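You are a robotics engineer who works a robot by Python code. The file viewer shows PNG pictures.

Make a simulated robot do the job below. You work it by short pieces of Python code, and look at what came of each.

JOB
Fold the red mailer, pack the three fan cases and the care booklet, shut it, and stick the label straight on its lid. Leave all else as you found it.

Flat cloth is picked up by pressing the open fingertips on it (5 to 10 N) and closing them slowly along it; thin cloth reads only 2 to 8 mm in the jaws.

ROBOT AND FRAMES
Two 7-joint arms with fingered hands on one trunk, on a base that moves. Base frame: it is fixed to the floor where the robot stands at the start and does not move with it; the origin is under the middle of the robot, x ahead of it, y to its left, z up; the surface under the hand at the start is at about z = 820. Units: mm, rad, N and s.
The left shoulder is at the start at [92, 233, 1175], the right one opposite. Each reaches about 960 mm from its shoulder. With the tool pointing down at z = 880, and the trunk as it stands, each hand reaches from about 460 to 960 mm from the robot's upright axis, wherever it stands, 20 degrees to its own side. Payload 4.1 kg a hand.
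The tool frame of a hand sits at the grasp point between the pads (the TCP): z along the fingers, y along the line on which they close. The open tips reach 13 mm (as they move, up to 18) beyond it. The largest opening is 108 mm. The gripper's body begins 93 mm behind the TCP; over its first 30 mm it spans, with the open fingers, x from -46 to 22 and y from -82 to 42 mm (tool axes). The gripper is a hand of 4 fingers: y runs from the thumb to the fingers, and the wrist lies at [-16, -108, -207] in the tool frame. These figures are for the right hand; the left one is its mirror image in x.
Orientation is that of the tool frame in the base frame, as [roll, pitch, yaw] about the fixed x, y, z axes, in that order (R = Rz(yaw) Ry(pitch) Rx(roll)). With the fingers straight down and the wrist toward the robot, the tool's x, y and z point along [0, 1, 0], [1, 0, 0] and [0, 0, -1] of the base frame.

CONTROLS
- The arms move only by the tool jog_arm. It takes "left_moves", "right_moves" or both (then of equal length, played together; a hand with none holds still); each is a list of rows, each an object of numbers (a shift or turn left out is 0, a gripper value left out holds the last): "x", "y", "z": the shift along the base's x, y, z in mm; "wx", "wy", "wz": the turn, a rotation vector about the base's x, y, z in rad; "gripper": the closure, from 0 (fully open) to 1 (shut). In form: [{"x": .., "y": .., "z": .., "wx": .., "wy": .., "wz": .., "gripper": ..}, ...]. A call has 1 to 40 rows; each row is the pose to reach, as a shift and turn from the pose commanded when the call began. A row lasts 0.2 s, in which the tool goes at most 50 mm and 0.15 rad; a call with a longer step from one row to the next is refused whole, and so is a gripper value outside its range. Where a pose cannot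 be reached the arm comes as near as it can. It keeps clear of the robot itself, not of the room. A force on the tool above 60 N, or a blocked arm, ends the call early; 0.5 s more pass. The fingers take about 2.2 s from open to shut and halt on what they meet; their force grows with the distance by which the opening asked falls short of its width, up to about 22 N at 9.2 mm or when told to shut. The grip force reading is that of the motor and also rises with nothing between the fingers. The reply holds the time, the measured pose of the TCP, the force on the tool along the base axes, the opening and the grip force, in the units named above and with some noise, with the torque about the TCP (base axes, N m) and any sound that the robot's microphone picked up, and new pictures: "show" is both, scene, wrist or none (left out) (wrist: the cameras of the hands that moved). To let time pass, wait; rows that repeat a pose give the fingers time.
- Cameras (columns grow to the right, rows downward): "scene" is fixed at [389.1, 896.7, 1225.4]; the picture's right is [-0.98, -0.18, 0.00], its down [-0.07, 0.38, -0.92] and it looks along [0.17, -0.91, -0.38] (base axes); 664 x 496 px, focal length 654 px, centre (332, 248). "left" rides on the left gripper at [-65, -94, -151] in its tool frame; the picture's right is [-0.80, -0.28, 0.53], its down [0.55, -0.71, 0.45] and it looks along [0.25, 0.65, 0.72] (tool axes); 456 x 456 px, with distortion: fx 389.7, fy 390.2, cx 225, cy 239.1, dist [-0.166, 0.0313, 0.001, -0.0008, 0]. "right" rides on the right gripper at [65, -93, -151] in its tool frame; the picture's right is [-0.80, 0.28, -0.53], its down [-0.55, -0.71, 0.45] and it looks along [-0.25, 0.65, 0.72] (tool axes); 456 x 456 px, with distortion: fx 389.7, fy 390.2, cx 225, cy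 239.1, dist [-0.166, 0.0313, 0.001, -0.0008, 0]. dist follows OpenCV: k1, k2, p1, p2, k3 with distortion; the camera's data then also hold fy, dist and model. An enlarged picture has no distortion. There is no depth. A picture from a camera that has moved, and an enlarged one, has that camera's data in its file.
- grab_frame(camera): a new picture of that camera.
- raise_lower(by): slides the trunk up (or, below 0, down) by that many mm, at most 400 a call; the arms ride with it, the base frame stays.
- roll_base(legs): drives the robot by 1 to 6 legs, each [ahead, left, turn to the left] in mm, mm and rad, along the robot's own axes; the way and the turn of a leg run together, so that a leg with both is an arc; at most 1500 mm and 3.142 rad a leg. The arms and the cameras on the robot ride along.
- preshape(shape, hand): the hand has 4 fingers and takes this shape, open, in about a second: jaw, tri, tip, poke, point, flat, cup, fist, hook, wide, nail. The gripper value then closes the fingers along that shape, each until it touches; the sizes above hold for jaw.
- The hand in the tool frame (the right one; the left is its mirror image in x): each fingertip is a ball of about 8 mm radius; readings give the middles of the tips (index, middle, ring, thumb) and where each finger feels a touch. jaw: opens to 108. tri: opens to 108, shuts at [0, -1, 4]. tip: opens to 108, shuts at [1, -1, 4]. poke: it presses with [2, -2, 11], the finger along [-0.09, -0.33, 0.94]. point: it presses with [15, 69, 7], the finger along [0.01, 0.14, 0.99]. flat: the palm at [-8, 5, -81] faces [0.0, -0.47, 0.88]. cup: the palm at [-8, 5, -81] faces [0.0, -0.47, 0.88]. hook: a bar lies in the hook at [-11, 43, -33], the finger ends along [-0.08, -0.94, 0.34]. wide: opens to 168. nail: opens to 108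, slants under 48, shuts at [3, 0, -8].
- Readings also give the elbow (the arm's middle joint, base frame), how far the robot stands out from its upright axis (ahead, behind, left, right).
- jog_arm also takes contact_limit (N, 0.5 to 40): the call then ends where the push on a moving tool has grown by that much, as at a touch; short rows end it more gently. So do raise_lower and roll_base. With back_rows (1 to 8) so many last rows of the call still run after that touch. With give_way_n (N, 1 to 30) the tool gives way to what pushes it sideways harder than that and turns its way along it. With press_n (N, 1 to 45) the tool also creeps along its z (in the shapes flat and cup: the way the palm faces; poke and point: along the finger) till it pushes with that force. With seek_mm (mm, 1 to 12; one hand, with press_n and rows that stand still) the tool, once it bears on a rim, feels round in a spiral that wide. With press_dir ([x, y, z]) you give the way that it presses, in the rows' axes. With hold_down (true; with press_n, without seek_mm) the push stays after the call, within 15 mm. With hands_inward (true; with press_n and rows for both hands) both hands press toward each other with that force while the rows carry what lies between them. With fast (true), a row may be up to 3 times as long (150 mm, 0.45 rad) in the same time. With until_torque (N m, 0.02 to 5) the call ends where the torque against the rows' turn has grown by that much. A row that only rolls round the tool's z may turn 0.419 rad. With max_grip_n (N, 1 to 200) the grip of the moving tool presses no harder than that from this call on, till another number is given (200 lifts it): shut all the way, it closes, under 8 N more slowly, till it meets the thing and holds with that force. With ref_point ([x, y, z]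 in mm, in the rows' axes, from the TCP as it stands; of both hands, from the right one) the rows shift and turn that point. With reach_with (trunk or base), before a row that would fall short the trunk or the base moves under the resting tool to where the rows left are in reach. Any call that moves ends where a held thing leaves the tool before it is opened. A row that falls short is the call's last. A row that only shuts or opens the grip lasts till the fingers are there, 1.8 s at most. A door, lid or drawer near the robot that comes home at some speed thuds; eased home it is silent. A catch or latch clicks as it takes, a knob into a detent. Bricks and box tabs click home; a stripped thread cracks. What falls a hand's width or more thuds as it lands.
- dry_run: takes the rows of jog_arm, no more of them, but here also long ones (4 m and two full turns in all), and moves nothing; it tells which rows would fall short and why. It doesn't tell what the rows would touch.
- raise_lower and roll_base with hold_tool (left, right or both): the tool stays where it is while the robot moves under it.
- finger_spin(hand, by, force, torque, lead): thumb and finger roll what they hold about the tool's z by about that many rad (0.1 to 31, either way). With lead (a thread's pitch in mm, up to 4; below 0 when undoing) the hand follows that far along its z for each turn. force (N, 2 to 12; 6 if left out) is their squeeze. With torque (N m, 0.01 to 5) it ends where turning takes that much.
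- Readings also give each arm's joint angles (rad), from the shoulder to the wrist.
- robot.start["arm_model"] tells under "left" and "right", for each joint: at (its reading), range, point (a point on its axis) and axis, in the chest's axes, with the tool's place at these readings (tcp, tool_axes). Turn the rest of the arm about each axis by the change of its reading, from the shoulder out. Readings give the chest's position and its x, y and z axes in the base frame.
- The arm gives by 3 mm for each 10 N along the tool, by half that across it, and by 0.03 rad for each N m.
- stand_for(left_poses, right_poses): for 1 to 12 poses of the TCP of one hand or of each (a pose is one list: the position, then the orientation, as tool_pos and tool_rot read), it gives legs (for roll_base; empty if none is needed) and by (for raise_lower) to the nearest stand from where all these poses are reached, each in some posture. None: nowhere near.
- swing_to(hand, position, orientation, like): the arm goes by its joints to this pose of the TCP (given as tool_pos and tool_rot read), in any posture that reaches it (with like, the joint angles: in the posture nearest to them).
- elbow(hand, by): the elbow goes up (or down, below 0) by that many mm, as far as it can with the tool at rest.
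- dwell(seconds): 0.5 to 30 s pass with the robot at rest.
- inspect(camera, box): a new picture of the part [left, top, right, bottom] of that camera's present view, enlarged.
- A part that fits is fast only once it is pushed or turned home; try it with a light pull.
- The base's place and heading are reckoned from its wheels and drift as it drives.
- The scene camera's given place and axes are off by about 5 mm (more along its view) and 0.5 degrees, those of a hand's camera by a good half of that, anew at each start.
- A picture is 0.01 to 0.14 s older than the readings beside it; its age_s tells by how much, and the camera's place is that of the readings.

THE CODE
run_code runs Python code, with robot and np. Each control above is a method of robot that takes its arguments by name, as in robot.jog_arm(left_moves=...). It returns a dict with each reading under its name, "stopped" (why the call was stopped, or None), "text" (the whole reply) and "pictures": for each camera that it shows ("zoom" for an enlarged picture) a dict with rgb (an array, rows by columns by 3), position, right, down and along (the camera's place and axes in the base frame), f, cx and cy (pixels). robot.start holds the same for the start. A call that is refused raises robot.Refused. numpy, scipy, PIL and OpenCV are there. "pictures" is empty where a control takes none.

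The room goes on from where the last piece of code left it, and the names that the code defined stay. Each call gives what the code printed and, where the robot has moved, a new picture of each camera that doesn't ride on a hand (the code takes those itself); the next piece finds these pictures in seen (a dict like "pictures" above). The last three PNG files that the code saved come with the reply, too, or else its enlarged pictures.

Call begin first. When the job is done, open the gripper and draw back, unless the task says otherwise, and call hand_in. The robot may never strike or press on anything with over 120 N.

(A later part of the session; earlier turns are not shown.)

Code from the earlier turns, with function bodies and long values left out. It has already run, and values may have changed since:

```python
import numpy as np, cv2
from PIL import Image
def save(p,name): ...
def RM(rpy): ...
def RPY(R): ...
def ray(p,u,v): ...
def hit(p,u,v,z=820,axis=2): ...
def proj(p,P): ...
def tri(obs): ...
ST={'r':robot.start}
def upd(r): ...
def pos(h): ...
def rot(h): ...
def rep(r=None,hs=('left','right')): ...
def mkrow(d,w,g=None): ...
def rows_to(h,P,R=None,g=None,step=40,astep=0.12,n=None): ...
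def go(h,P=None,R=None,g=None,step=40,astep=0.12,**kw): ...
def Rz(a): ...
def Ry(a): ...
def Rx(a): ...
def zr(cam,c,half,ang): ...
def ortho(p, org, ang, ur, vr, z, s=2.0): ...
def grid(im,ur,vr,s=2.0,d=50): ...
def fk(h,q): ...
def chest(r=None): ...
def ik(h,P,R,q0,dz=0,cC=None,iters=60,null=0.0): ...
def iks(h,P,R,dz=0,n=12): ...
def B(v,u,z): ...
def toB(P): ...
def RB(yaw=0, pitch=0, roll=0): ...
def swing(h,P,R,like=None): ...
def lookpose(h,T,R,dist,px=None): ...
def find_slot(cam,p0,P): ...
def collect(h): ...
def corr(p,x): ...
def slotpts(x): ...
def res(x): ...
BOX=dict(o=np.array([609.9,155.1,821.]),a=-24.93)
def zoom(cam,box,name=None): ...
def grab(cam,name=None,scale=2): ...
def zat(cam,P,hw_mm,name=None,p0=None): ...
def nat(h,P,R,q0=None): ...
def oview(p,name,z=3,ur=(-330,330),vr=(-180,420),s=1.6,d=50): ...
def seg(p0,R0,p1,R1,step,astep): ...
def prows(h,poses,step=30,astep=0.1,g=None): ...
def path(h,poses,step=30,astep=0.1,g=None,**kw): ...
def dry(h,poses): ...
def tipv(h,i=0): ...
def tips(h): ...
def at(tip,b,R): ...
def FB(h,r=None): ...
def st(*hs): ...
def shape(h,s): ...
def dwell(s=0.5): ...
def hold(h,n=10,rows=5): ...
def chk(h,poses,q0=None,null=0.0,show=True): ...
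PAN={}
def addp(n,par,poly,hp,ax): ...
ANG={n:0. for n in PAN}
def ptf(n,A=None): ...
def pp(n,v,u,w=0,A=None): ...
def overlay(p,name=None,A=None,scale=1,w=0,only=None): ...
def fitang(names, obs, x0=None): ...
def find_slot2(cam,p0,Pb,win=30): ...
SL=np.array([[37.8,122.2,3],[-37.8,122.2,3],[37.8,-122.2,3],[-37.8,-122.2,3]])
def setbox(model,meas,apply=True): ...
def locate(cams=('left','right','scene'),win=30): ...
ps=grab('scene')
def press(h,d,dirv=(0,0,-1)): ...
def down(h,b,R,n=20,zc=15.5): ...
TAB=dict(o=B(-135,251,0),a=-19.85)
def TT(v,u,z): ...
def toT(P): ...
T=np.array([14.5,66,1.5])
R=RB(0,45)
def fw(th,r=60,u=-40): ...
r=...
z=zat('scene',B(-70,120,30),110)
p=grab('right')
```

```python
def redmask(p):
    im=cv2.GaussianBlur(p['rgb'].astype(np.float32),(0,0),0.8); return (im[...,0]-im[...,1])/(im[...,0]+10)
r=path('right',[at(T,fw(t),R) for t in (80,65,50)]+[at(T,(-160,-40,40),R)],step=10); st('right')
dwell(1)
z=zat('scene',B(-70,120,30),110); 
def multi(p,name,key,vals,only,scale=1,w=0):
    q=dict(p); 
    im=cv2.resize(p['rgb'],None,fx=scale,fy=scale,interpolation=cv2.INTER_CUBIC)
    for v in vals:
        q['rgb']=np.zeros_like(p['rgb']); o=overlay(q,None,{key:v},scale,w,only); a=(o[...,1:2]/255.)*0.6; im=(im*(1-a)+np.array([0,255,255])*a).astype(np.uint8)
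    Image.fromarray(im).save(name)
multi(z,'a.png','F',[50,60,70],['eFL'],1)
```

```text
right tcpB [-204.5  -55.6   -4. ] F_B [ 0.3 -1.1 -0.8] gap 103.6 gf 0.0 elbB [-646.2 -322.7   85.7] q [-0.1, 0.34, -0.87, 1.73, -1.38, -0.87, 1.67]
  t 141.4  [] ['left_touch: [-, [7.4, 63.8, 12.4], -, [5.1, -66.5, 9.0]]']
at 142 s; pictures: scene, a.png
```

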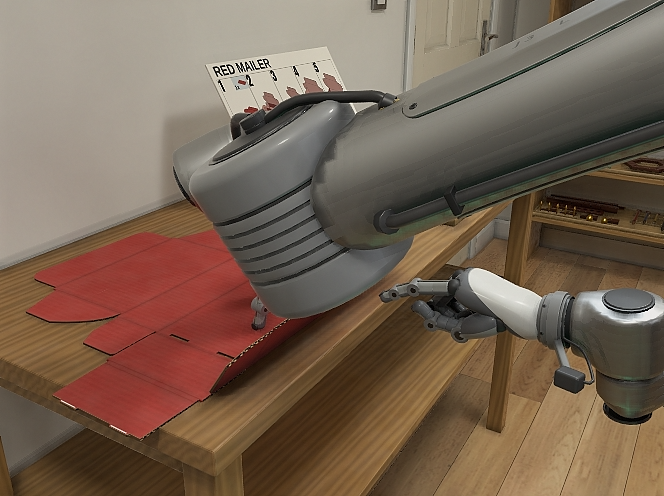

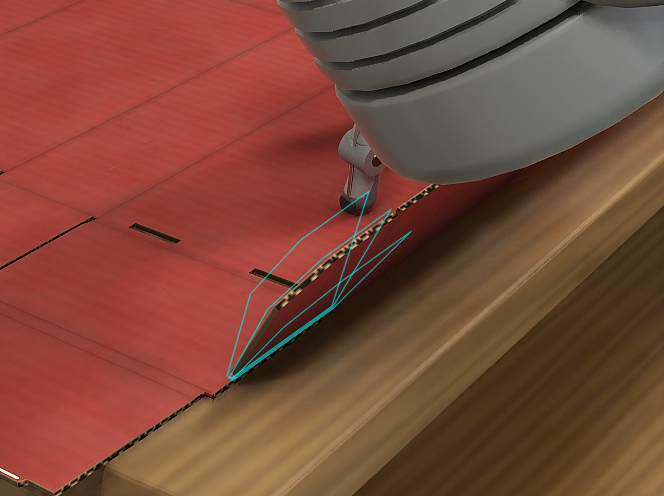

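```python
ANG['F']=59
R=RB(-90,0)
go('left',pos('left')+[0,0,25],step=10); go('left',B(30,-10,35),R); down('left',(30,-10),R,22)
R=RB(0,35); T=np.array([14.0,68,1.0])
def fw(th,r=56,u=-40): return pp('F',-71.7-r,u,-9.5,{'F':th})
r=path('right',[at(T,fw(45),R)],step=10)
r=path('right',[at(T,fw(t),R) for t in np.arange(55,121,5)]+[at(T,fw(120),R)]*2,step=8); st('right'); print(tips('right')[0],fw(120),r.get('right_mean force'))
z=zat('scene',B(-70,120,30),110); multi(z,'a.png','F',[110,120],['eFL'],1)
r=path('right',[at(T,fw(t),R) for t in (105,90,75)]+[at(T,(-130,-40,60),R)],step=10); dwell(1)
z=zat('scene',B(-70,120,30),110); multi(z,'b.png','F',[80,90],['eFL'],1)
```

```text
touch at 14.5 mean force [-1.51, 3.8, 18.46] tips [[24.0, -71.0, 9.0], [40.0, -73.0, 10.0], [60.0, -74.0, 14.0], [41.0, 51.0, 9.0]]
right tcpB [-108.5  -53.4   16.9] F_B [-4.  -0.4 -1. ] gap 103.6 gf 0.0 elbB [-560.9 -292.9   89.3] q [0.1, 0.26, -0.78, 1.72, -0.89, -0.9, 1.26]
  t 155.5  [] ['left_touch: [-, [9.2, 65.6, 12.2], -, [6.8, -62.3, 8.7]]', 'right_touch: [[12.5, 75.6, 4.9], -, -, -]']
[-52.6 -37.7  57.4] [-51.9 -40.   54.7] [-4.17, 1.39, -0.26]
at 160 s; pictures: scene, a.png, b.png
```

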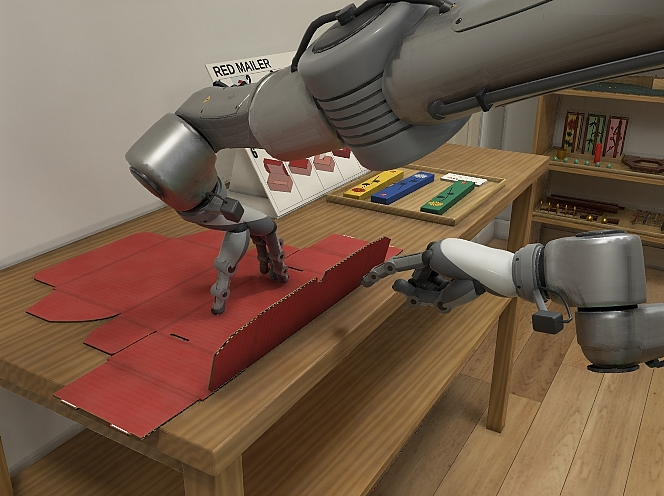

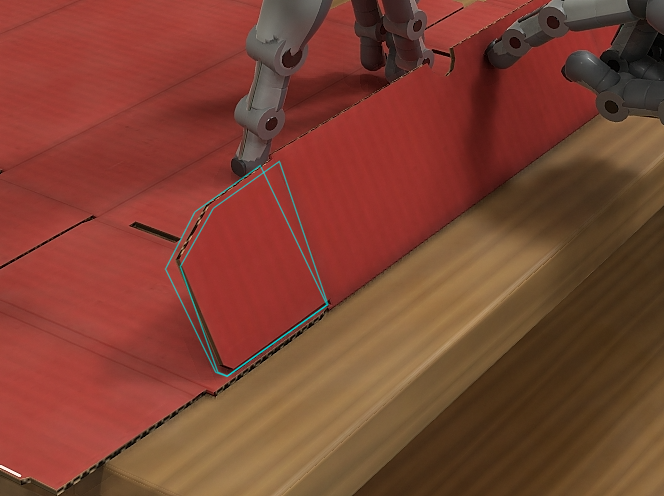

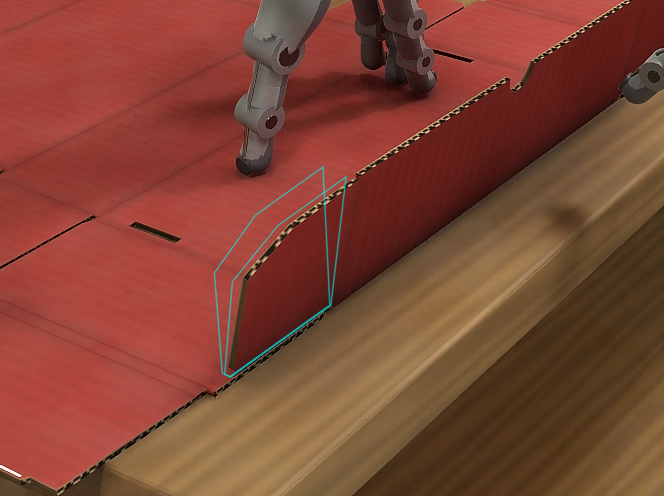

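```python
R=RB(0,28)
r=path('right',[at(T,fw(66),R)],step=10)
r=path('right',[at(T,fw(t,57-max(0,t-100)*0.1),R) for t in np.arange(75,139,7)]+[at(T,fw(138,53),R)]*2,step=8); st('right'); print(tips('right')[0],fw(138,53),r.get('right_mean force'))
z=zat('scene',B(-70,120,30),110); multi(z,'a.png','F',[125,135],['eFL'],1)
r=path('right',[at(T,fw(t),R) for t in (120,105,90,75)]+[at(T,(-130,-40,70),R)],step=10); dwell(1)
z=zat('scene',B(-70,120,30),110); multi(z,'b.png','F',[80,90],['eFL'],1)
```

```text
right tcpB [-101.5  -53.5   16.3] F_B [-3.8 -0.4  0.9] gap 103.6 gf 0.0 elbB [-544.2 -286.    85.7] q [0.14, 0.24, -0.76, 1.76, -0.69, -0.99, 1.11]
  t 163.4  [] ['left_touch: [-, [9.2, 64.6, 12.2], -, [6.4, -61.4, 10.1]]', 'right_touch: [[10.8, 74.8, 4.3], -, -, -]']
[-41.9 -38.5  48. ] [-38.7 -40.   44. ] None
at 167 s; pictures: scene, a.png, b.png
```

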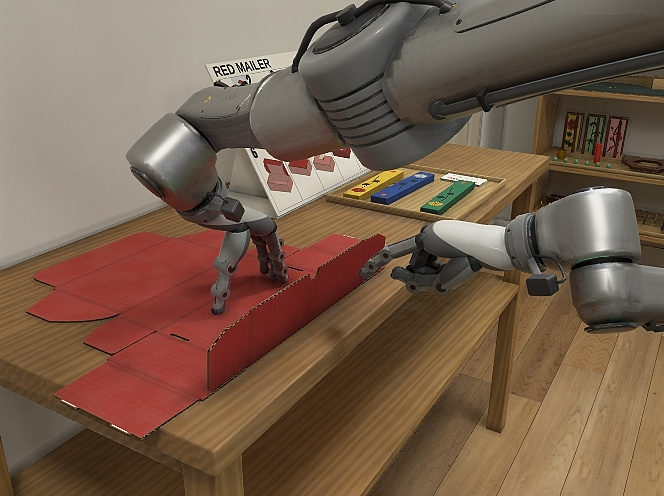

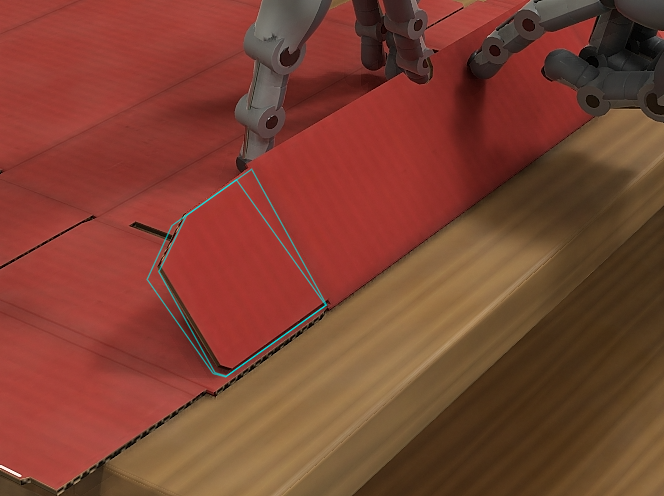

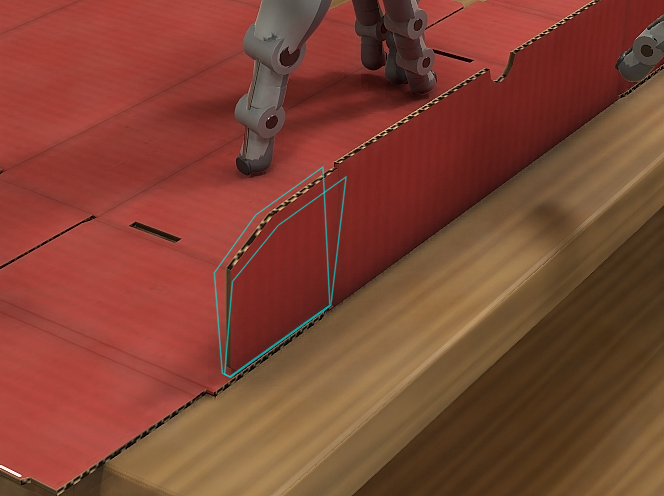

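```python
for n in PAN: PAN[n]['hp'][2]=1.5
def fw0(th,r=56,u=-40):
    t=np.radians(th); return np.array([-71.7-r*np.cos(t)-9.5*np.sin(t),u,1.5+r*np.sin(t)-9.5*np.cos(t)])
r=path('right',[at(T,fw0(78),R)],step=10)
r=path('right',[at(T,fw0(t,57-max(0,t-100)*0.1),R) for t in np.arange(88,145,7)]+[at(T,fw0(144,53),R)]*3,step=8); st('right'); print(tips('right')[0],fw0(144,53),r.get('right_mean force'))
z=zat('scene',B(-70,150,30),70); multi(z,'a.png','F',[130,140],['eFL'],1,1.5)
r=path('right',[at(T,fw0(t),R) for t in (120,105,90,75)]+[at(T,(-150,-40,90),R)],step=10); dwell(1)
z=zat('scene',B(-70,150,30),70); multi(z,'b.png','F',[80,90],['eFL'],1,1.5)
```

```text
right tcpB [-94.9 -55.3  10.5] F_B [-4.9 -0.4  1.8] gap 103.6 gf 0.0 elbB [-542.2 -286.3   90.5] q [0.15, 0.25, -0.76, 1.73, -0.7, -0.96, 1.14]
  t 171.1  [] ['left_touch: [-, [8.9, 64.2, 11.4], -, [6.3, -61.4, 9.9]]', 'right_touch: [[12.0, 74.9, 4.1], -, -, -]']
[-35.4 -40.3  44.9] [-34.4 -40.   40.3] [-5.28, 2.19, 2.61]
at 176 s; pictures: scene, a.png, b.png
```

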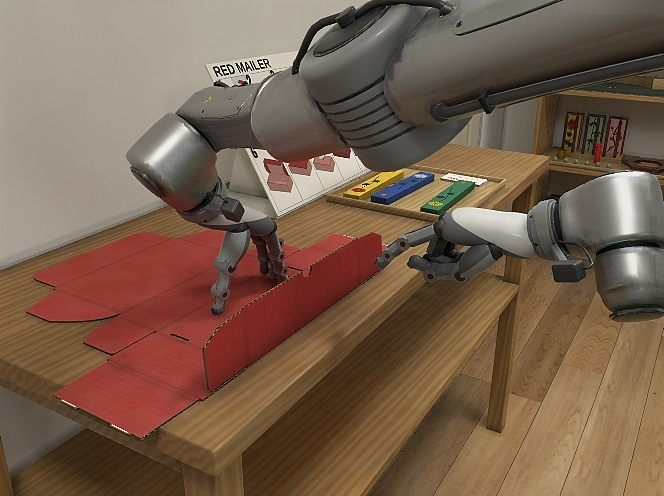

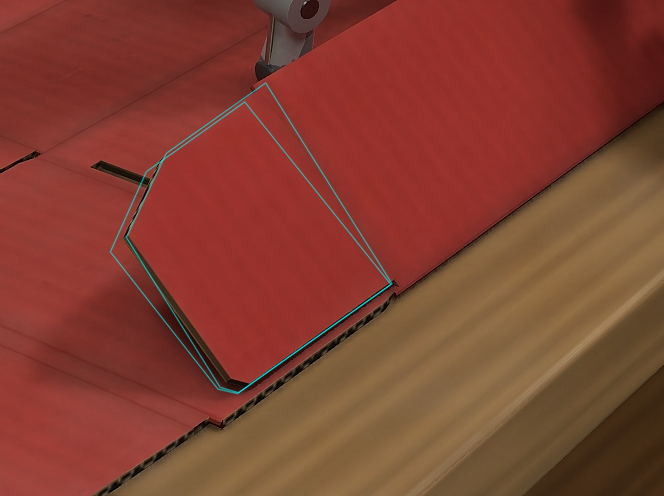

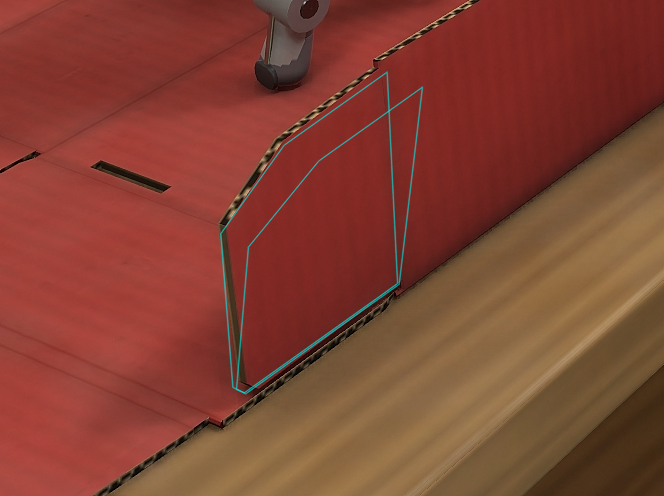

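```python
ANG['F']=91
r=path('right',[(B(-250,-200,150),RB(10,20))]); st('right')
print('box in table frame',toT(BOX['o']),BOX['a']-TAB['a'])
def slide(h,vT,uT,aT,step=12):
    # carry the blank by the pressing hand
    o1=TT(vT,uT,0); da=TAB['a']+aT-BOX['a']; p0=pos(h)
    n=max(2,int(np.ceil(max(np.linalg.norm(o1-BOX['o'])/step,abs(da)/3)))); rows=[]
    for i in range(1,n+1):
        k=i/n; P=BOX['o']+(o1-BOX['o'])*k+Rz(da*k)@(p0-BOX['o']); d=P-p0; d[2]=0
        rows.append(mkrow(d,[0,0,np.radians(da*k)]))
    r=upd(robot.jog_arm(**{h+'_moves':rows+[rows[-1]]*2})); print(r.get(h+'_mean force'),r['stopped'])
    BOX['o']=o1; BOX['a']+=da
r=press('left',-3); print(r['left_mean force'])
slide('left',82,-136,0); st('left')
go('left',pos('left')+[0,0,30],step=10)
locate(('scene',))
```

```text
right tcpB [-246.6 -194.3  143.4] F_B [ 0.2 -0.5 -0.8] gap 103.6 gf 0.1 elbB [-340.6 -490.5  507.9] q [1.47, 1.16, -2.56, 2.52, -0.52, -1.4, 2.37]
  t 179.2  ['right hand out of reach, approached as far as the arm can: row 6 (row 6: joint 3, 4 at its end (1 is at the shoulder); short by 9.0 mm and 0.017 rad)'] ['left_touch: [-, [8.8, 64.9, 13.4], -, [6.9, -59.6, 9.7]]']
box in table frame [ 126.3 -255.5    0. ] -1.9674203254958158
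[-0.66, 0.62, 12.93]
[-0.18, -2.71, 9.23] None
left tcpB [31.2 -9.1 14.2] F_B [ 2.  -1.3  8.7] gap 105.4 gf 0.2 elbB [-251.5  271.6  281.4] q [0.93, 0.52, -0.93, 1.25, 1.54, -1.08, -0.94]
  t 183.6  [] ['left_touch: [-, [9.0, 62.2, 13.0], -, -]']
too few
at 185 s; pictures: scene, 274_zoom.png, 275_zoom.png, 276_zoom.png
```

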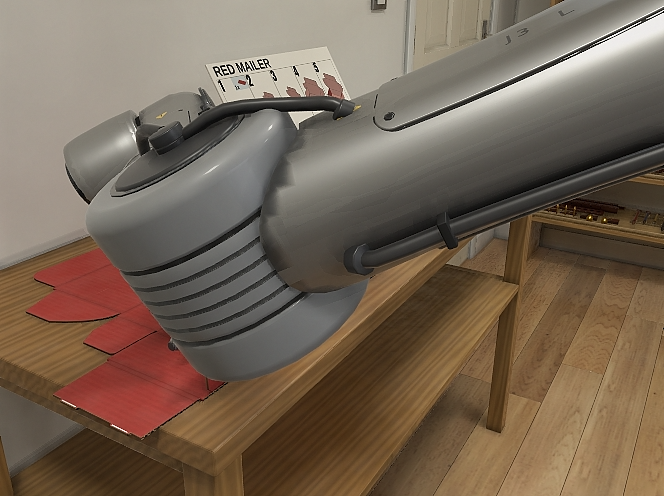

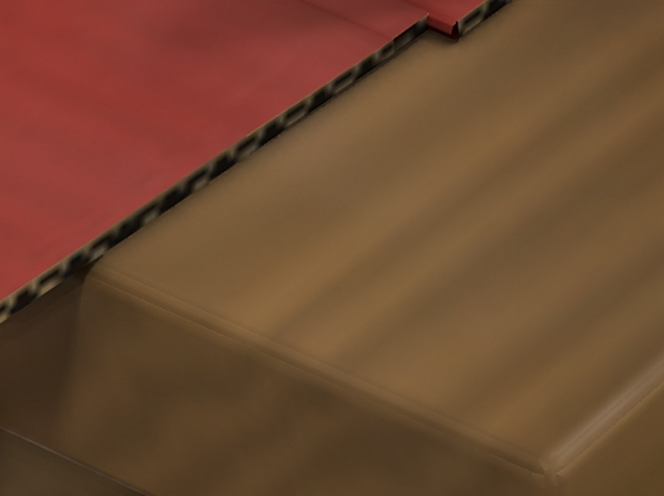

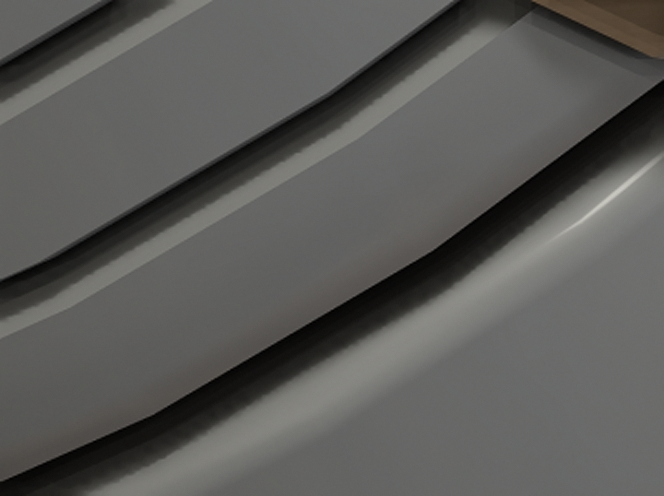

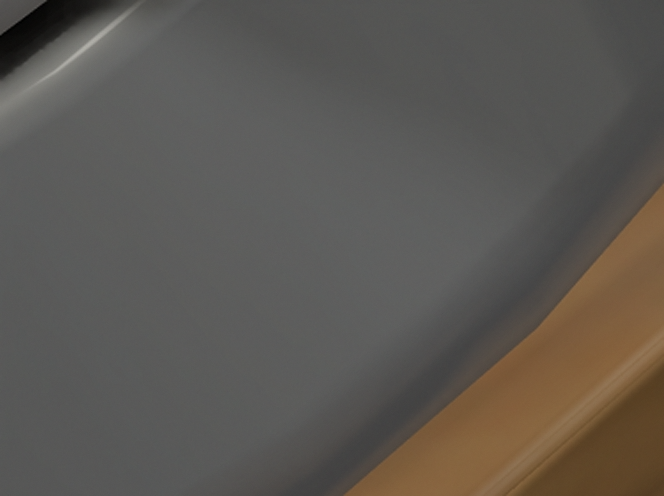

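```python
BOX=dict(o=np.array([617.7,158.4,821.]),a=-21.82)
r=go('left',pos('left')+[0,0,110]); 
R=RB(45,-5); r=nat('right',lookpose('right',B(0,20,3),R,480),R); st('right')
R=RB(0,0); r=nat('left',B(-73,50,160),R); st('left')
locate(('right','scene'))
def grip(h,g,n=3,**kw): return upd(robot.jog_arm(**{h+'_moves':[dict(gripper=float(g))]*n},**kw))
r=grip('left',0.55); print(r['left_finger_gap'],r['left_fingertips'])
overlay(grab('right'),'a.png',None,2);
```

```text
right tcpB [ -83.9 -143.8  251. ] F_B [-0.3 -0.2  0.5] gap 103.6 gf 0.1 elbB [-344.8 -496.7  454.2] q [1.16, 1.16, -1.09, 2.12, 1.27, -1.06, 0.5]
  t 189.1  [] []
left tcpB [-71.7  48.3 160.6] F_B [ 0.7  0.4 -0.3] gap 105.4 gf 0.0 elbB [-271.3  398.1  387.9] q [1.24, 0.65, -1.42, 1.99, 0.64, -1.44, 1.66]
  t 191.8  [] []
   right 0 [ 38.8 120.8   3. ]
   right 2 [  40.9 -123.5    3. ]
   scene 0 [ 39.5 119.4   3. ]
   scene 2 [  41.8 -125.     3. ]
shift [ 2.5 -2.4] rot 0.51 res 0.7 n 4
BOX [619.1 155.3 821. ] -21.31
48.1 [[-7.2, 31.3, 3.6], [9.7, 32.6, 4.2], [26.9, 33.3, 0.4], [3.0, -31.9, 3.2]]
at 194 s; pictures: scene, a.png
```

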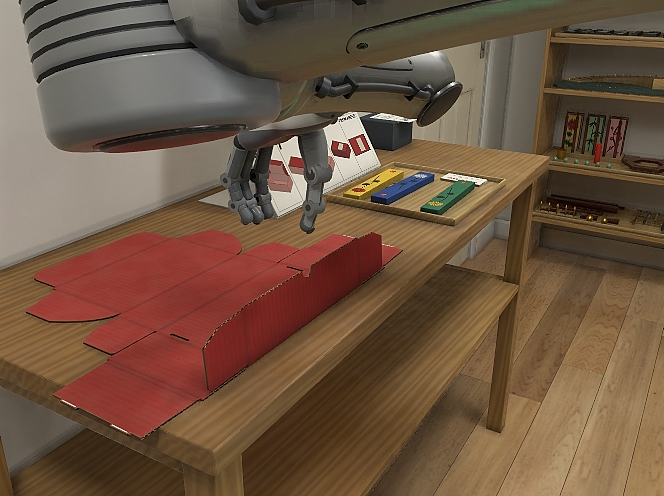

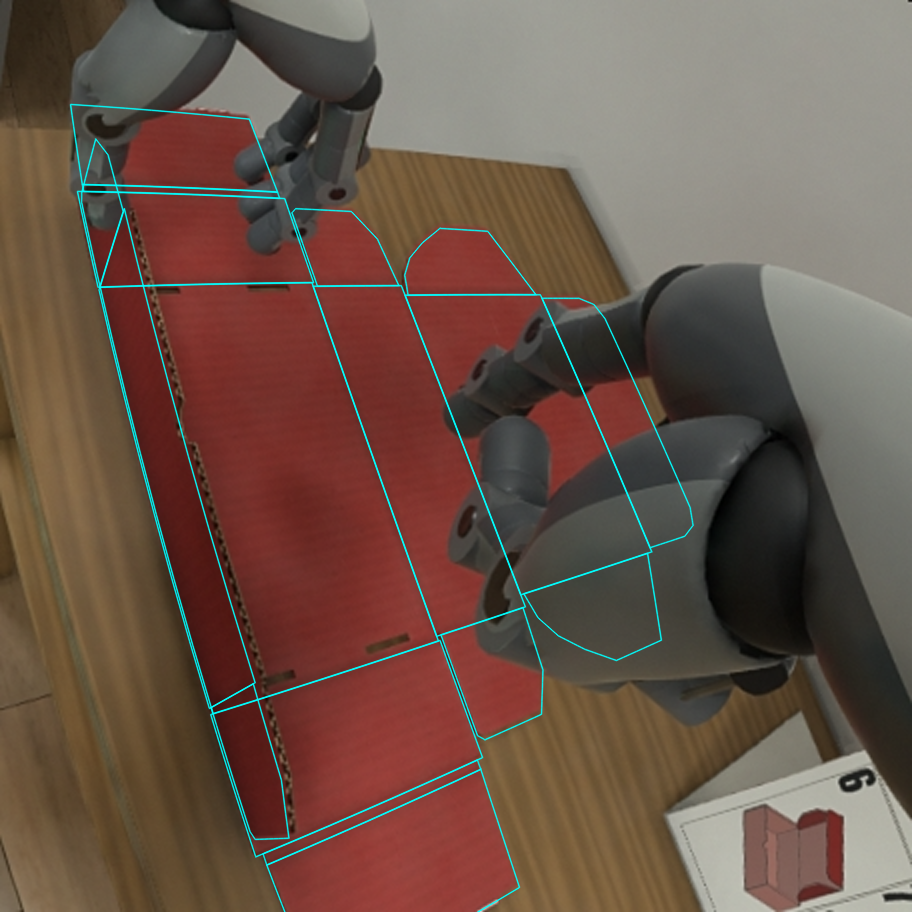

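```python
ANG['F']=93
R=RB(0,0)
r=go('left',B(-72,35,38),R,step=15); st('left')
r=grip('left',1.0,3,max_grip_n=8); st('left'); print(tips('left'))
slide('left',84,-136,0); st('left')
R=RB(45,-5); r=go('right',lookpose('right',B(0,-30,3),R,470),R)
locate(('right','scene'))
print('box in table frame',toT(BOX['o']),BOX['a']-TAB['a'])
overlay(grab('right'),'a.png',None,2);
```

```text
left tcpB [-72.7  36.2  39.1] F_B [ 0.5  0.5 -0.7] gap 48.1 gf 0.0 elbB [-277.3  371.4  316.8] q [1.11, 0.52, -1.55, 1.77, 0.44, -1.32, 1.71]
  t 196.1  [] []
left tcpB [-73.   36.2  39.3] F_B [-0.9  0.4 -0.2] gap 1.2 gf 8.3 elbB [-277.3  371.4  316.8] q [1.1, 0.52, -1.55, 1.78, 0.44, -1.32, 1.71]
  t 198.8  [] ['left_touch: [[-7.9, -0.6, 2.0], [10.6, -2.1, 3.4], [26.8, -2.2, 1.0], [0.3, -4.5, 2.9]]']
[[-68.8  28.1  36.2]
 [-69.1  46.3  35.7]
 [-70.3  63.7  38.4]
 [-84.2  35.6  36.4]]
[-0.27, -0.08, 2.37] None
left tcpB [-73.4  36.   38.5] F_B [-0.2 -0.4  2.8] gap 0.7 gf 7.5 elbB [-275.   368.3  334.2] q [1.0, 0.83, -1.57, 2.04, 0.34, -1.28, 1.74]
  t 201.9  [] ['left_touch: [[-7.9, -0.9, 1.9], [9.1, -1.4, 5.4], [27.2, -3.1, 0.6], [0.4, -5.3, 3.5]]']
   right 2 [  40.9 -117.1    3. ]
   right 3 [-11.9 -95.1   3. ]
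shift [61.5  6.7] rot -22.65 res 8.5 n 2
BOX [678.6 270.5 821. ] -42.5
box in table frame [ 145.5 -129.3    0. ] -22.647129930627067
at 203 s; pictures: scene, a.png
```

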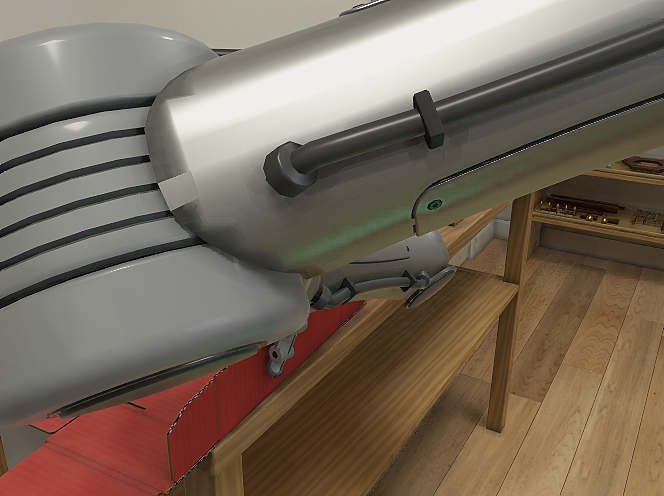

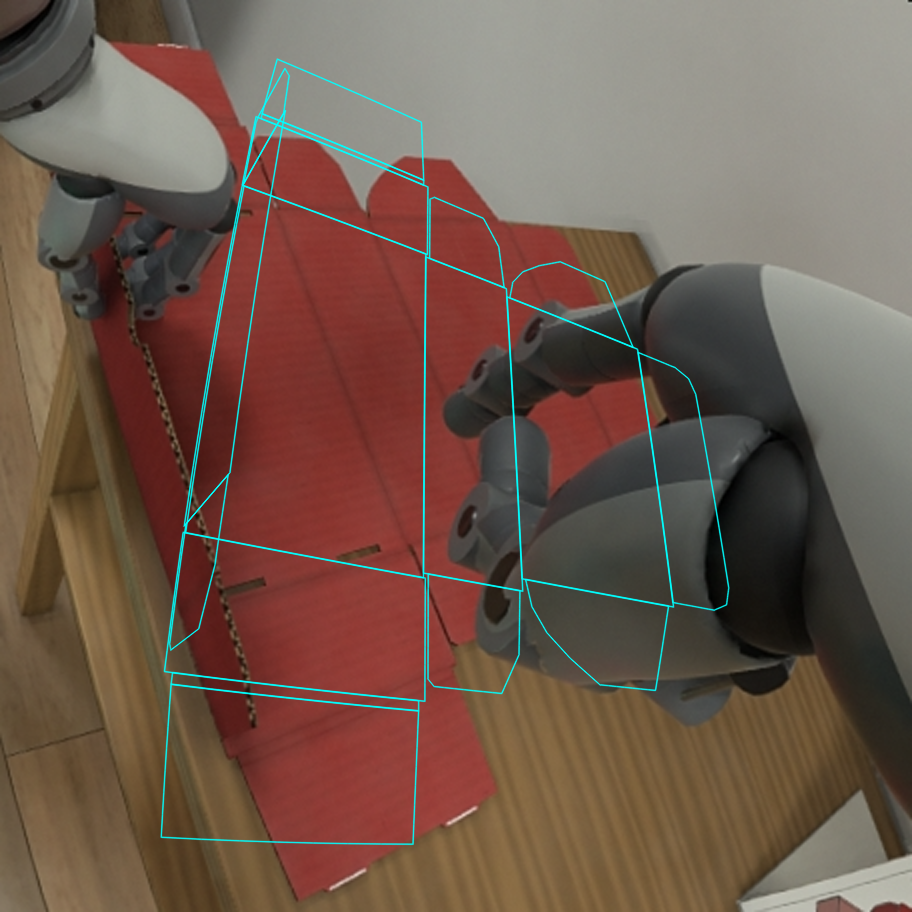

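```python
BOX=dict(o=TT(84,-136,0),a=TAB['a'])
def find_slot2(cam,p0,Pb,win=30):
    P=B(*Pb); u,v=proj(p0,P)[0]; dist=np.linalg.norm(P-p0['position']); hw=max(win*p0['f']/dist,20)
    W,H=p0['rgb'].shape[1],p0['rgb'].shape[0]
    if not(hw<u<W-hw and hw<v<H-hw) or (P-p0['position'])@p0['along']<0.6*dist: return None
    z=zoom(cam,[u-hw,v-hw,u+hw,v+hw]); s=4
    ur=(Pb[1]-win,Pb[1]+win);vr=(Pb[0]-win-10,Pb[0]+win+10)
    im0=ortho(z,BOX['o'][:2],BOX['a'],ur,vr,BOX['o'][2]+3,s); im=cv2.GaussianBlur(im0.astype(float),(0,0),1.0)
    red=im[...,0]-im[...,1]; bad=(im0.sum(2)==0); bad[[0,-1],:]=True; bad[:,[0,-1]]=True
    if (red>25).sum()<500: return None
    med=np.median(red[red>25])
    m=(red<0.62*med).astype(np.uint8); n,lab,stt,cen=cv2.connectedComponentsWithStats(m); best=None
    for i in range(1,n):
        ys,xs=np.nonzero(lab==i)
        if len(xs)<1200 or bad[ys,xs].any(): continue
        (cx,cy),(w,h),an=cv2.minAreaRect(np.c_[xs,ys].astype(np.float32))
        if 28<max(w,h)/s<32.5 and 3.5<min(w,h)/s<7 and np.ptp(ys)>np.ptp(xs):
            b=np.array([vr[1]-cy/s,ur[1]-cx/s,3]); d=np.linalg.norm(b-Pb)
            if best is None or d<best[0]: best=(d,b)
    return None if best is None else best[1]
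r=grip('left',0.55); r=go('left',B(-75,60,200),step=25)
R=RB(-50,-5); r=go('left',lookpose('left',B(0,30,3),R,470),R); st('left')
locate()
print('box in table frame',toT(BOX['o']),BOX['a']-TAB['a'])
overlay(grab('right'),'a.png',None,2);overlay(grab('left'),'b.png',None,2);overlay(grab('scene'),'c.png',None,2);
```

```text
left tcpB [-62.8 198.8 242.2] F_B [ 0.8 -0.  -0.2] gap 45.5 gf 0.0 elbB [-378.5  483.3  532.8] q [1.38, 1.45, -1.44, 2.12, 1.59, -0.77, 0.12]
  t 209.2  [] []
   left 0 [ 30.1 125.2   3. ]
   left 1 [-45.5 121.4   3. ]
   left 2 [  41.9 -118.4    3. ]
   left 3 [ -33.7 -122.2    3. ]
   right 0 [ 29.4 127.    3. ]
   right 2 [  41.4 -117.3    3. ]
   scene 0 [ 30.1 126.    3. ]
shift [-1.9  2. ] rot 2.82 res 1.1 n 7
BOX [617.4 287.7 821. ] -17.03
box in table frame [  82.1 -134.     0. ] 2.8193793184675826
at 209 s; pictures: scene, a.png, b.png, c.png
```

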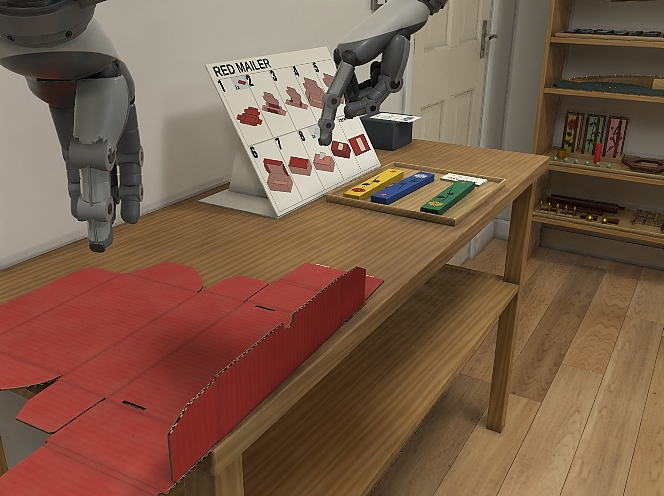

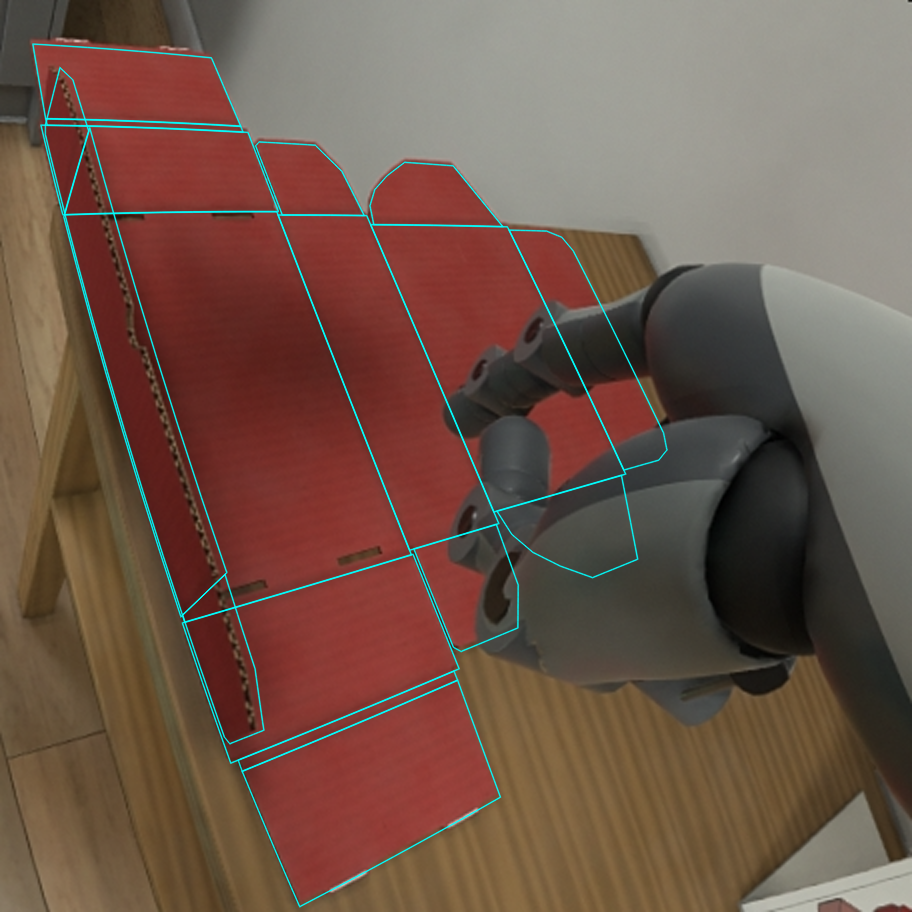

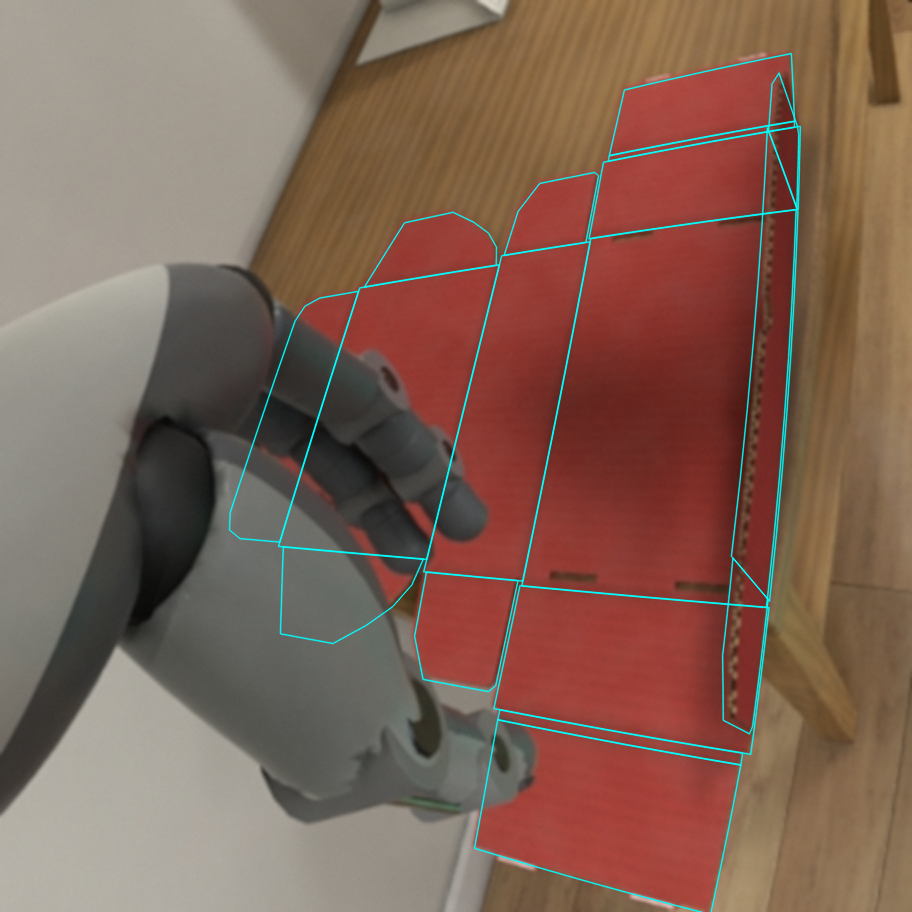

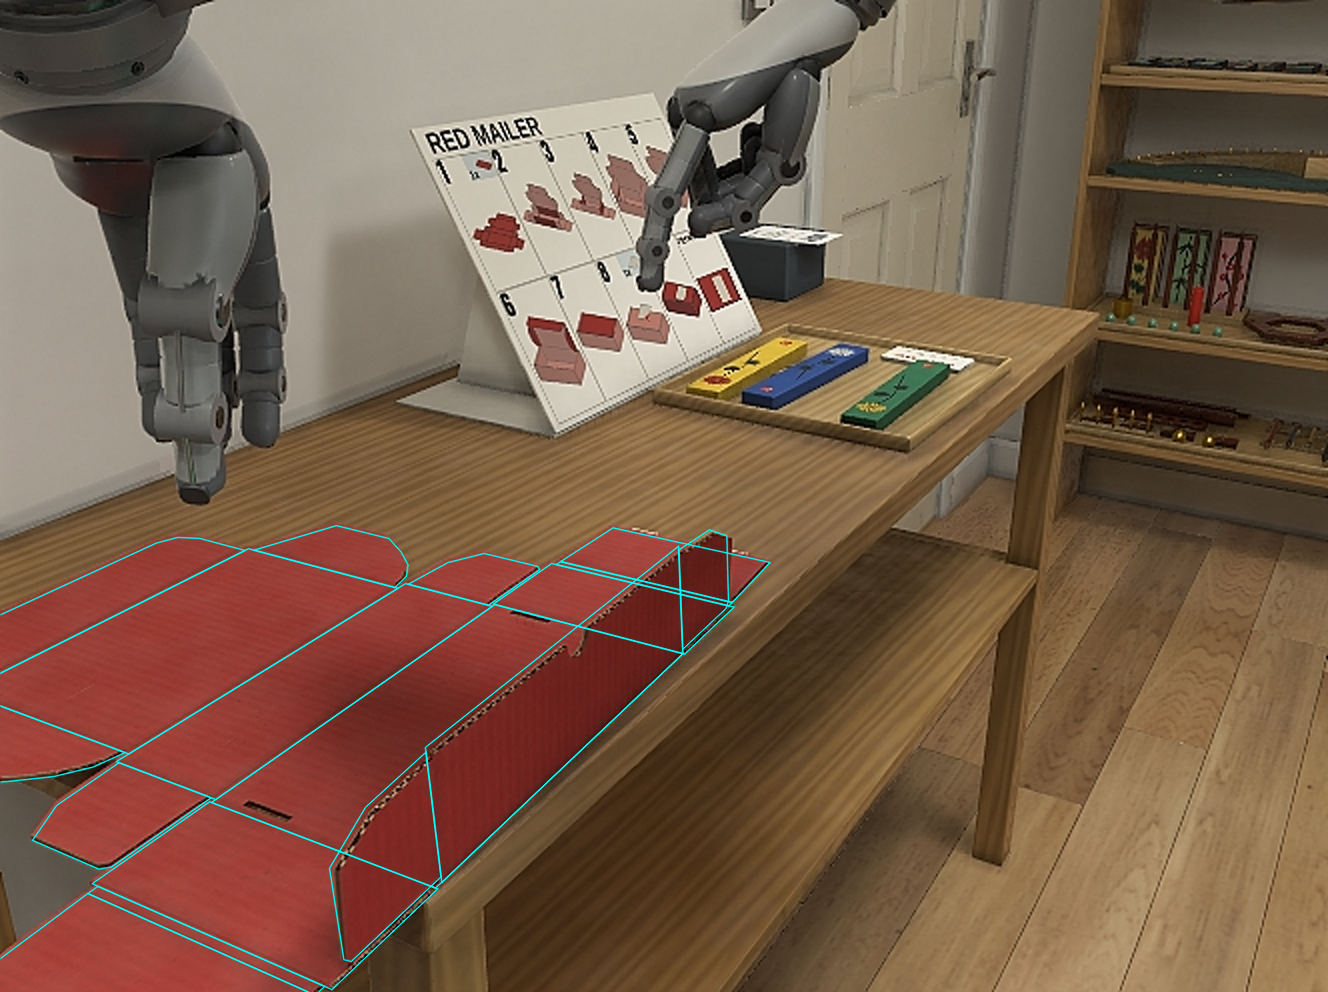

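```python
ANG['F']=89
def RS(h,phi,tilt=0,yaw=0):
    # hand from its own side, tool z inward along u; phi=0 palm up, 90 handshake; tilt>0: fingers slope down
    s=1 if h=='left' else -1; f=np.radians(phi)
    y=np.array([np.sin(f),0,-np.cos(f)]);z=np.array([0,-s,0.]);M=np.stack([np.cross(y,z),y,z],1)
    return Rz(BOX['a']+s*yaw)@Rx(s*tilt)@M
print('robot in box',toB(list(ST['r']['robot x, y, heading'][:2])+[821]))
TL=np.array([-8,48,4.])
def kw(thK,thL,d=80,u=142): return pp('lid',145.2+d,u,-9.5,{'K':thK,'lid':thL})
poses=[at(TL,(225,215,-25),RS('left',40)),at(TL,kw(0,0),RS('left',40)),at(TL,kw(30,15),RS('left',60)),at(TL,kw(75,15),RS('left',90)),at(TL,kw(135,15,60),RS('left',110))]
c,C=chest()
for dv,dz in ((0,0),(100,0),(100,-80),(150,-60)):
    print(dv,dz); q=np.array([0.9,0.5,-1,1,0.,-0.8,0.])
    for P,R in poses:
        q,e,m,pts=ik('left',P,R,q,cC=(c+Rz(-20)@[dv,0,dz],C),null=.3); print(' ',np.round(q,2).tolist(),round(e,1),round(m,2),toB(pts[3]),toB(pts[5]))
```

```text
robot in box [-658.5  -44.8    0. ]
0 0
  [1.05, 0.47, -0.0, 0.03, 1.59, -1.25, 0.48] 91.5 0.0 [-208.   274.8  321.1] [ 41.3 383.2 110.2]
  [1.09, 0.39, -0.04, 0.03, 1.61, -1.17, 0.52] 62.9 0.0 [-199.7  241.2  324.6] [ 60.4 324.5 115.3]
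  [2.97, 0.02, -0.29, 0.03, 1.3, -1.29, -3.0] 1503.5 0.0 [-551.1  -43.   800.7] [-428.7 -194.8 1083.9]
  [2.97, -0.23, 0.23, 0.03, 1.82, -1.46, -3.0] 1812.7 0.0 [-560.2 -100.5  752. ] [-452.6 -370.2  936.1]
  [2.97, -0.1, 0.07, 0.03, 1.72, -2.01, -3.0] 1714.6 0.0 [-556.   -69.7  780.5] [-434.3 -298.  1007.3]
100 0
  [0.68, 0.51, 0.03, 0.66, 1.56, -1.27, 0.75] 0.0 0.62 [-193.9  325.5  214.5] [106.  425.9  79.1]
  [0.57, 0.47, -0.09, 1.01, 1.53, -1.14, 1.01] 0.0 0.87 [-225.9  318.4  178.8] [106.2 353.   96.1]
  [0.37, 0.52, -0.03, 1.45, 1.55, -1.0, 0.95] 0.0 0.92 [-291.7  351.   148.7] [ 52.3 353.  145.6]
  [0.1, 0.43, 0.14, 1.79, 1.72, -0.92, 0.44] 0.0 0.72 [-397.2  340.5  102.5] [-54.5 352.9 129.7]
  [-0.14, 0.25, 0.28, 1.75, 2.03, -1.14, -0.25] 0.0 0.65 [-497.6  288.1   75.8] [-165.3  352.9   18.3]
100 -80
  [0.57, 0.6, -0.02, 1.07, 1.58, -1.27, 1.07] 0.0 0.74 [-229.2  361.9  122.3] [106.  426.   79.1]
  [0.54, 0.58, -0.15, 1.28, 1.55, -1.13, 1.26] 0.0 0.88 [-237.5  355.9  110.6] [106.2 353.   96. ]
  [0.4, 0.63, -0.07, 1.63, 1.54, -0.97, 1.18] 0.0 0.89 [-286.3  384.8   93.8] [ 52.3 353.  145.6]
  [0.12, 0.54, 0.1, 1.96, 1.66, -0.83, 0.7] 0.0 0.55 [-386.9  378.1   44.8] [-54.5 352.9 129.7]
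  [-0.17, 0.31, 0.27, 1.99, 1.98, -1.02, -0.03] 0.0 0.52 [-505.7  309.3    3. ] [-165.3  352.9   18.2]
150 -60
  [0.4, 0.61, 0.01, 1.28, 1.58, -1.24, 1.12] 0.0 0.76 [-232.8  375.6  111.4] [106. 426.  79.]
  [0.39, 0.6, -0.14, 1.46, 1.53, -1.09, 1.3] 0.0 0.91 [-237.2  371.6  105.9] [106.2 353.   96. ]
  [0.26, 0.64, -0.06, 1.77, 1.53, -0.94, 1.19] 0.0 0.74 [-285.6  395.6   96.6] [ 52.3 353.  145.6]
  [-0.02, 0.54, 0.12, 2.06, 1.69, -0.81, 0.66] 0.0 0.45 [-389.9  380.6   58.2] [-54.5 352.9 129.7]
  [-0.29, 0.29, 0.28, 2.03, 2.04, -1.06, -0.11] 0.0 0.48 [-504.5  300.1   27.7] [-165.3  352.9   18.2]
at 209 s; pictures: none, as the robot has not moved
```

```python
r=upd(robot.roll_base(legs=[[100,20,0]])); print(r['stopped'],r['robot x, y, heading'])
r=upd(robot.raise_lower(by=-60))
r=shape('right','jaw')
R=RB(55,-5); r=nat('right',lookpose('right',B(10,-10,3),R,450),R); st('right')
R=RB(-55,-5); r=nat('left',lookpose('left',B(10,10,3),R,450),R); st('left')
locate(('left','right'))
ps=grab('scene')
for k in (0,2): print(find_slot2('scene',ps,SL[k]))
```

```text
None [71.2, 420.1, -0.358]
right tcpB [ -34.  -172.3  224.5] F_B [ 1.1 -0.4  0.7] gap 103.4 gf 0.1 elbB [-229.1 -559.8  405.5] q [1.23, 1.13, -1.03, 2.33, 1.38, -1.13, 0.48]
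  t 214.3  [] []
left tcpB [-31.  173.9 226.9] F_B [-0.1 -0.8  0.1] gap 45.5 gf 0.1 elbB [-272.4  533.7  413.9] q [1.01, 1.44, -0.82, 2.38, 1.54, -1.08, 0.31]
  t 216.3  [] []
   left 0 [ 37.9 121.1   3. ]
   left 1 [-38.2 121.1   3. ]
   left 2 [  37.9 -123.7    3. ]
   left 3 [ -38.  -123.8    3. ]
   right 0 [ 37.4 123.4   3. ]
   right 1 [-38.4 123.8   3. ]
   right 2 [  37.4 -121.5    3. ]
   right 3 [ -38.  -121.5    3. ]
shift [-0.2 -0.1] rot 0.02 res 1.8 n 8
BOX [617.1 287.6 821. ] -17.01
[ 38.4 122.3   3. ]
[  38.4 -121.7    3. ]
at 216 s; pictures: scene, 346_zoom.png, 348_zoom.png, 349_zoom.png
```

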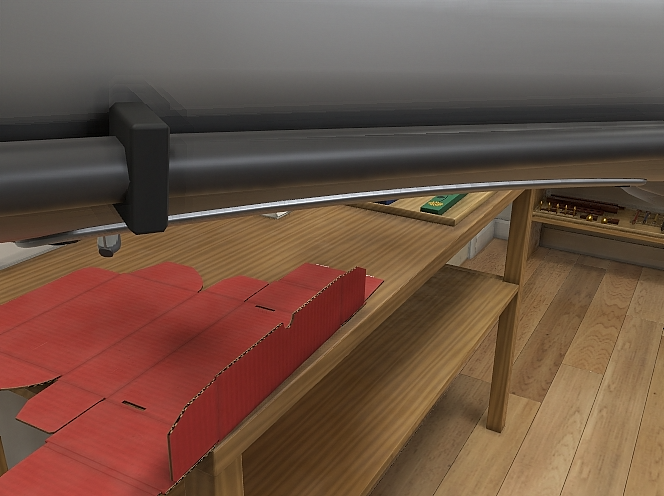

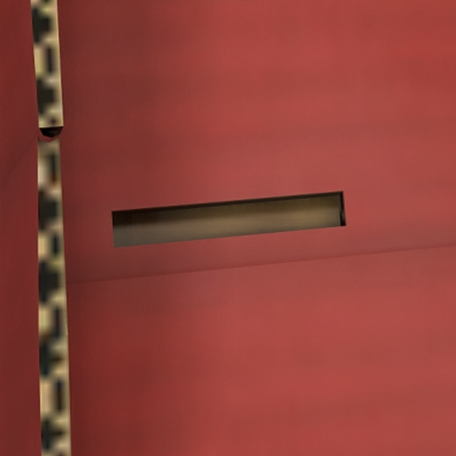

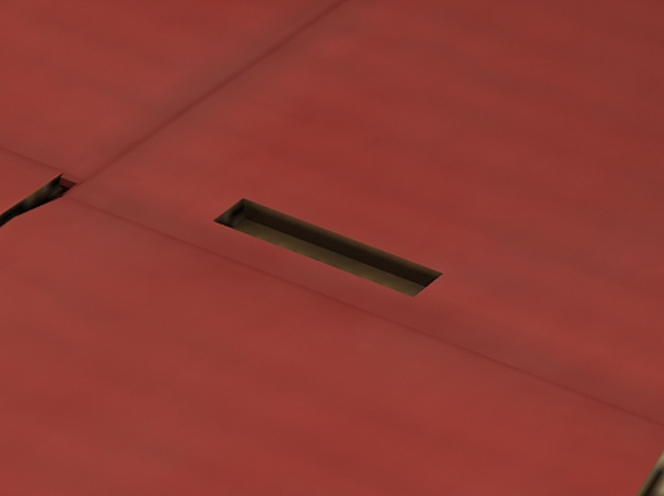

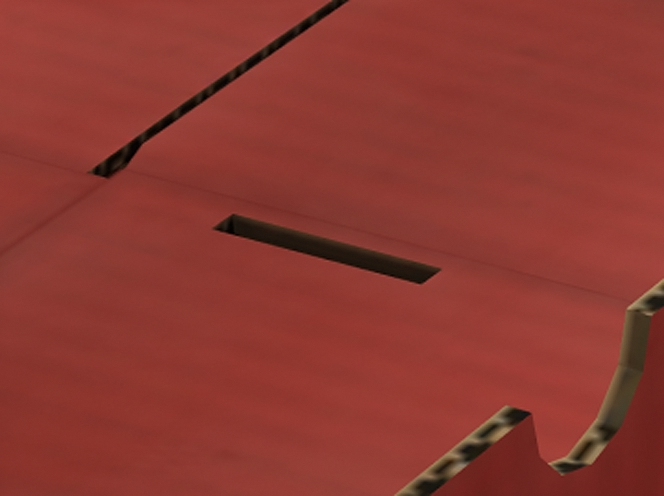

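```python
R=RB(70,0)
r=go('right',B(-12,15,120),R); down('right',(-12,15),R,22); st('right')
r=grip('left',0.25); TL=tipv('left'); print(TL)
P,R=at(TL,(225,240,130),RS('left',40))
q,e,m,pts=ik('left',P,R,[0.68,0.51,0.03,0.66,1.56,-1.27,0.75],null=.3); print(q,e)
r=swing('left',P,R,q); st('left')
r=path('left',[at(TL,(225,235,-24),R)]); 
r=path('left',[at(TL,(225,148,-22),R)],step=10,contact_limit=4); st('left'); print(tips('left'))
overlay(grab('left'),'a.png',None,2);overlay(grab('right'),'b.png',None,2);
```

```text
touch at 15.5 mean force [-4.35, -3.63, 19.43] tips [[2.0, 78.0, 9.0], [19.0, 72.0, 10.0], [35.0, 66.0, 14.0], [-26.0, -43.0, 10.0]]
right tcpB [-11.6  16.7  12.2] F_B [-3.1 -6.3 19.8] gap 100.1 gf 0.1 elbB [-165.2 -410.6  229.9] q [1.03, 0.56, -1.31, 1.92, 0.9, -0.89, 0.33]
  t 224.3  [] ['right_touch: [-, [-9.4, 63.5, 12.3], -, [-5.4, -67.7, 7.6]]']
[-9.1 48.2  4. ]
[ 0.6  0.8 -0.1  1.4  1.7 -1.3  1.4] 0.008736654101288438
left tcpB [187.1 244.  160.7] F_B [ 0.4 -0.3 -0.4] gap 83.7 gf 0.2 elbB [-238.   440.7  183.2] q [0.58, 0.8, -0.08, 1.4, 1.69, -1.25, 1.41]
  t 229.8  [] ['right_touch: [-, [-8.3, 66.6, 12.0], -, [-4.1, -67.7, 9.4]]']
left tcpB [186.4 152.8   8.9] F_B [ 0.5  0.8 -0.4] gap 83.7 gf 0.0 elbB [-242.8  369.5  114.6] q [0.52, 0.56, -0.19, 1.26, 1.54, -1.08, 1.24]
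  t 236.0  [] ['right_touch: [-, [-8.6, 64.2, 13.2], -, [-4.5, -66.7, 8.6]]']
[[224.2 149.  -22.4]
 [209.1 149.3 -35.1]
 [196.7 152.7 -46.2]
 [150.5 150.   41.9]]
at 237 s; pictures: scene, a.png, b.png
```

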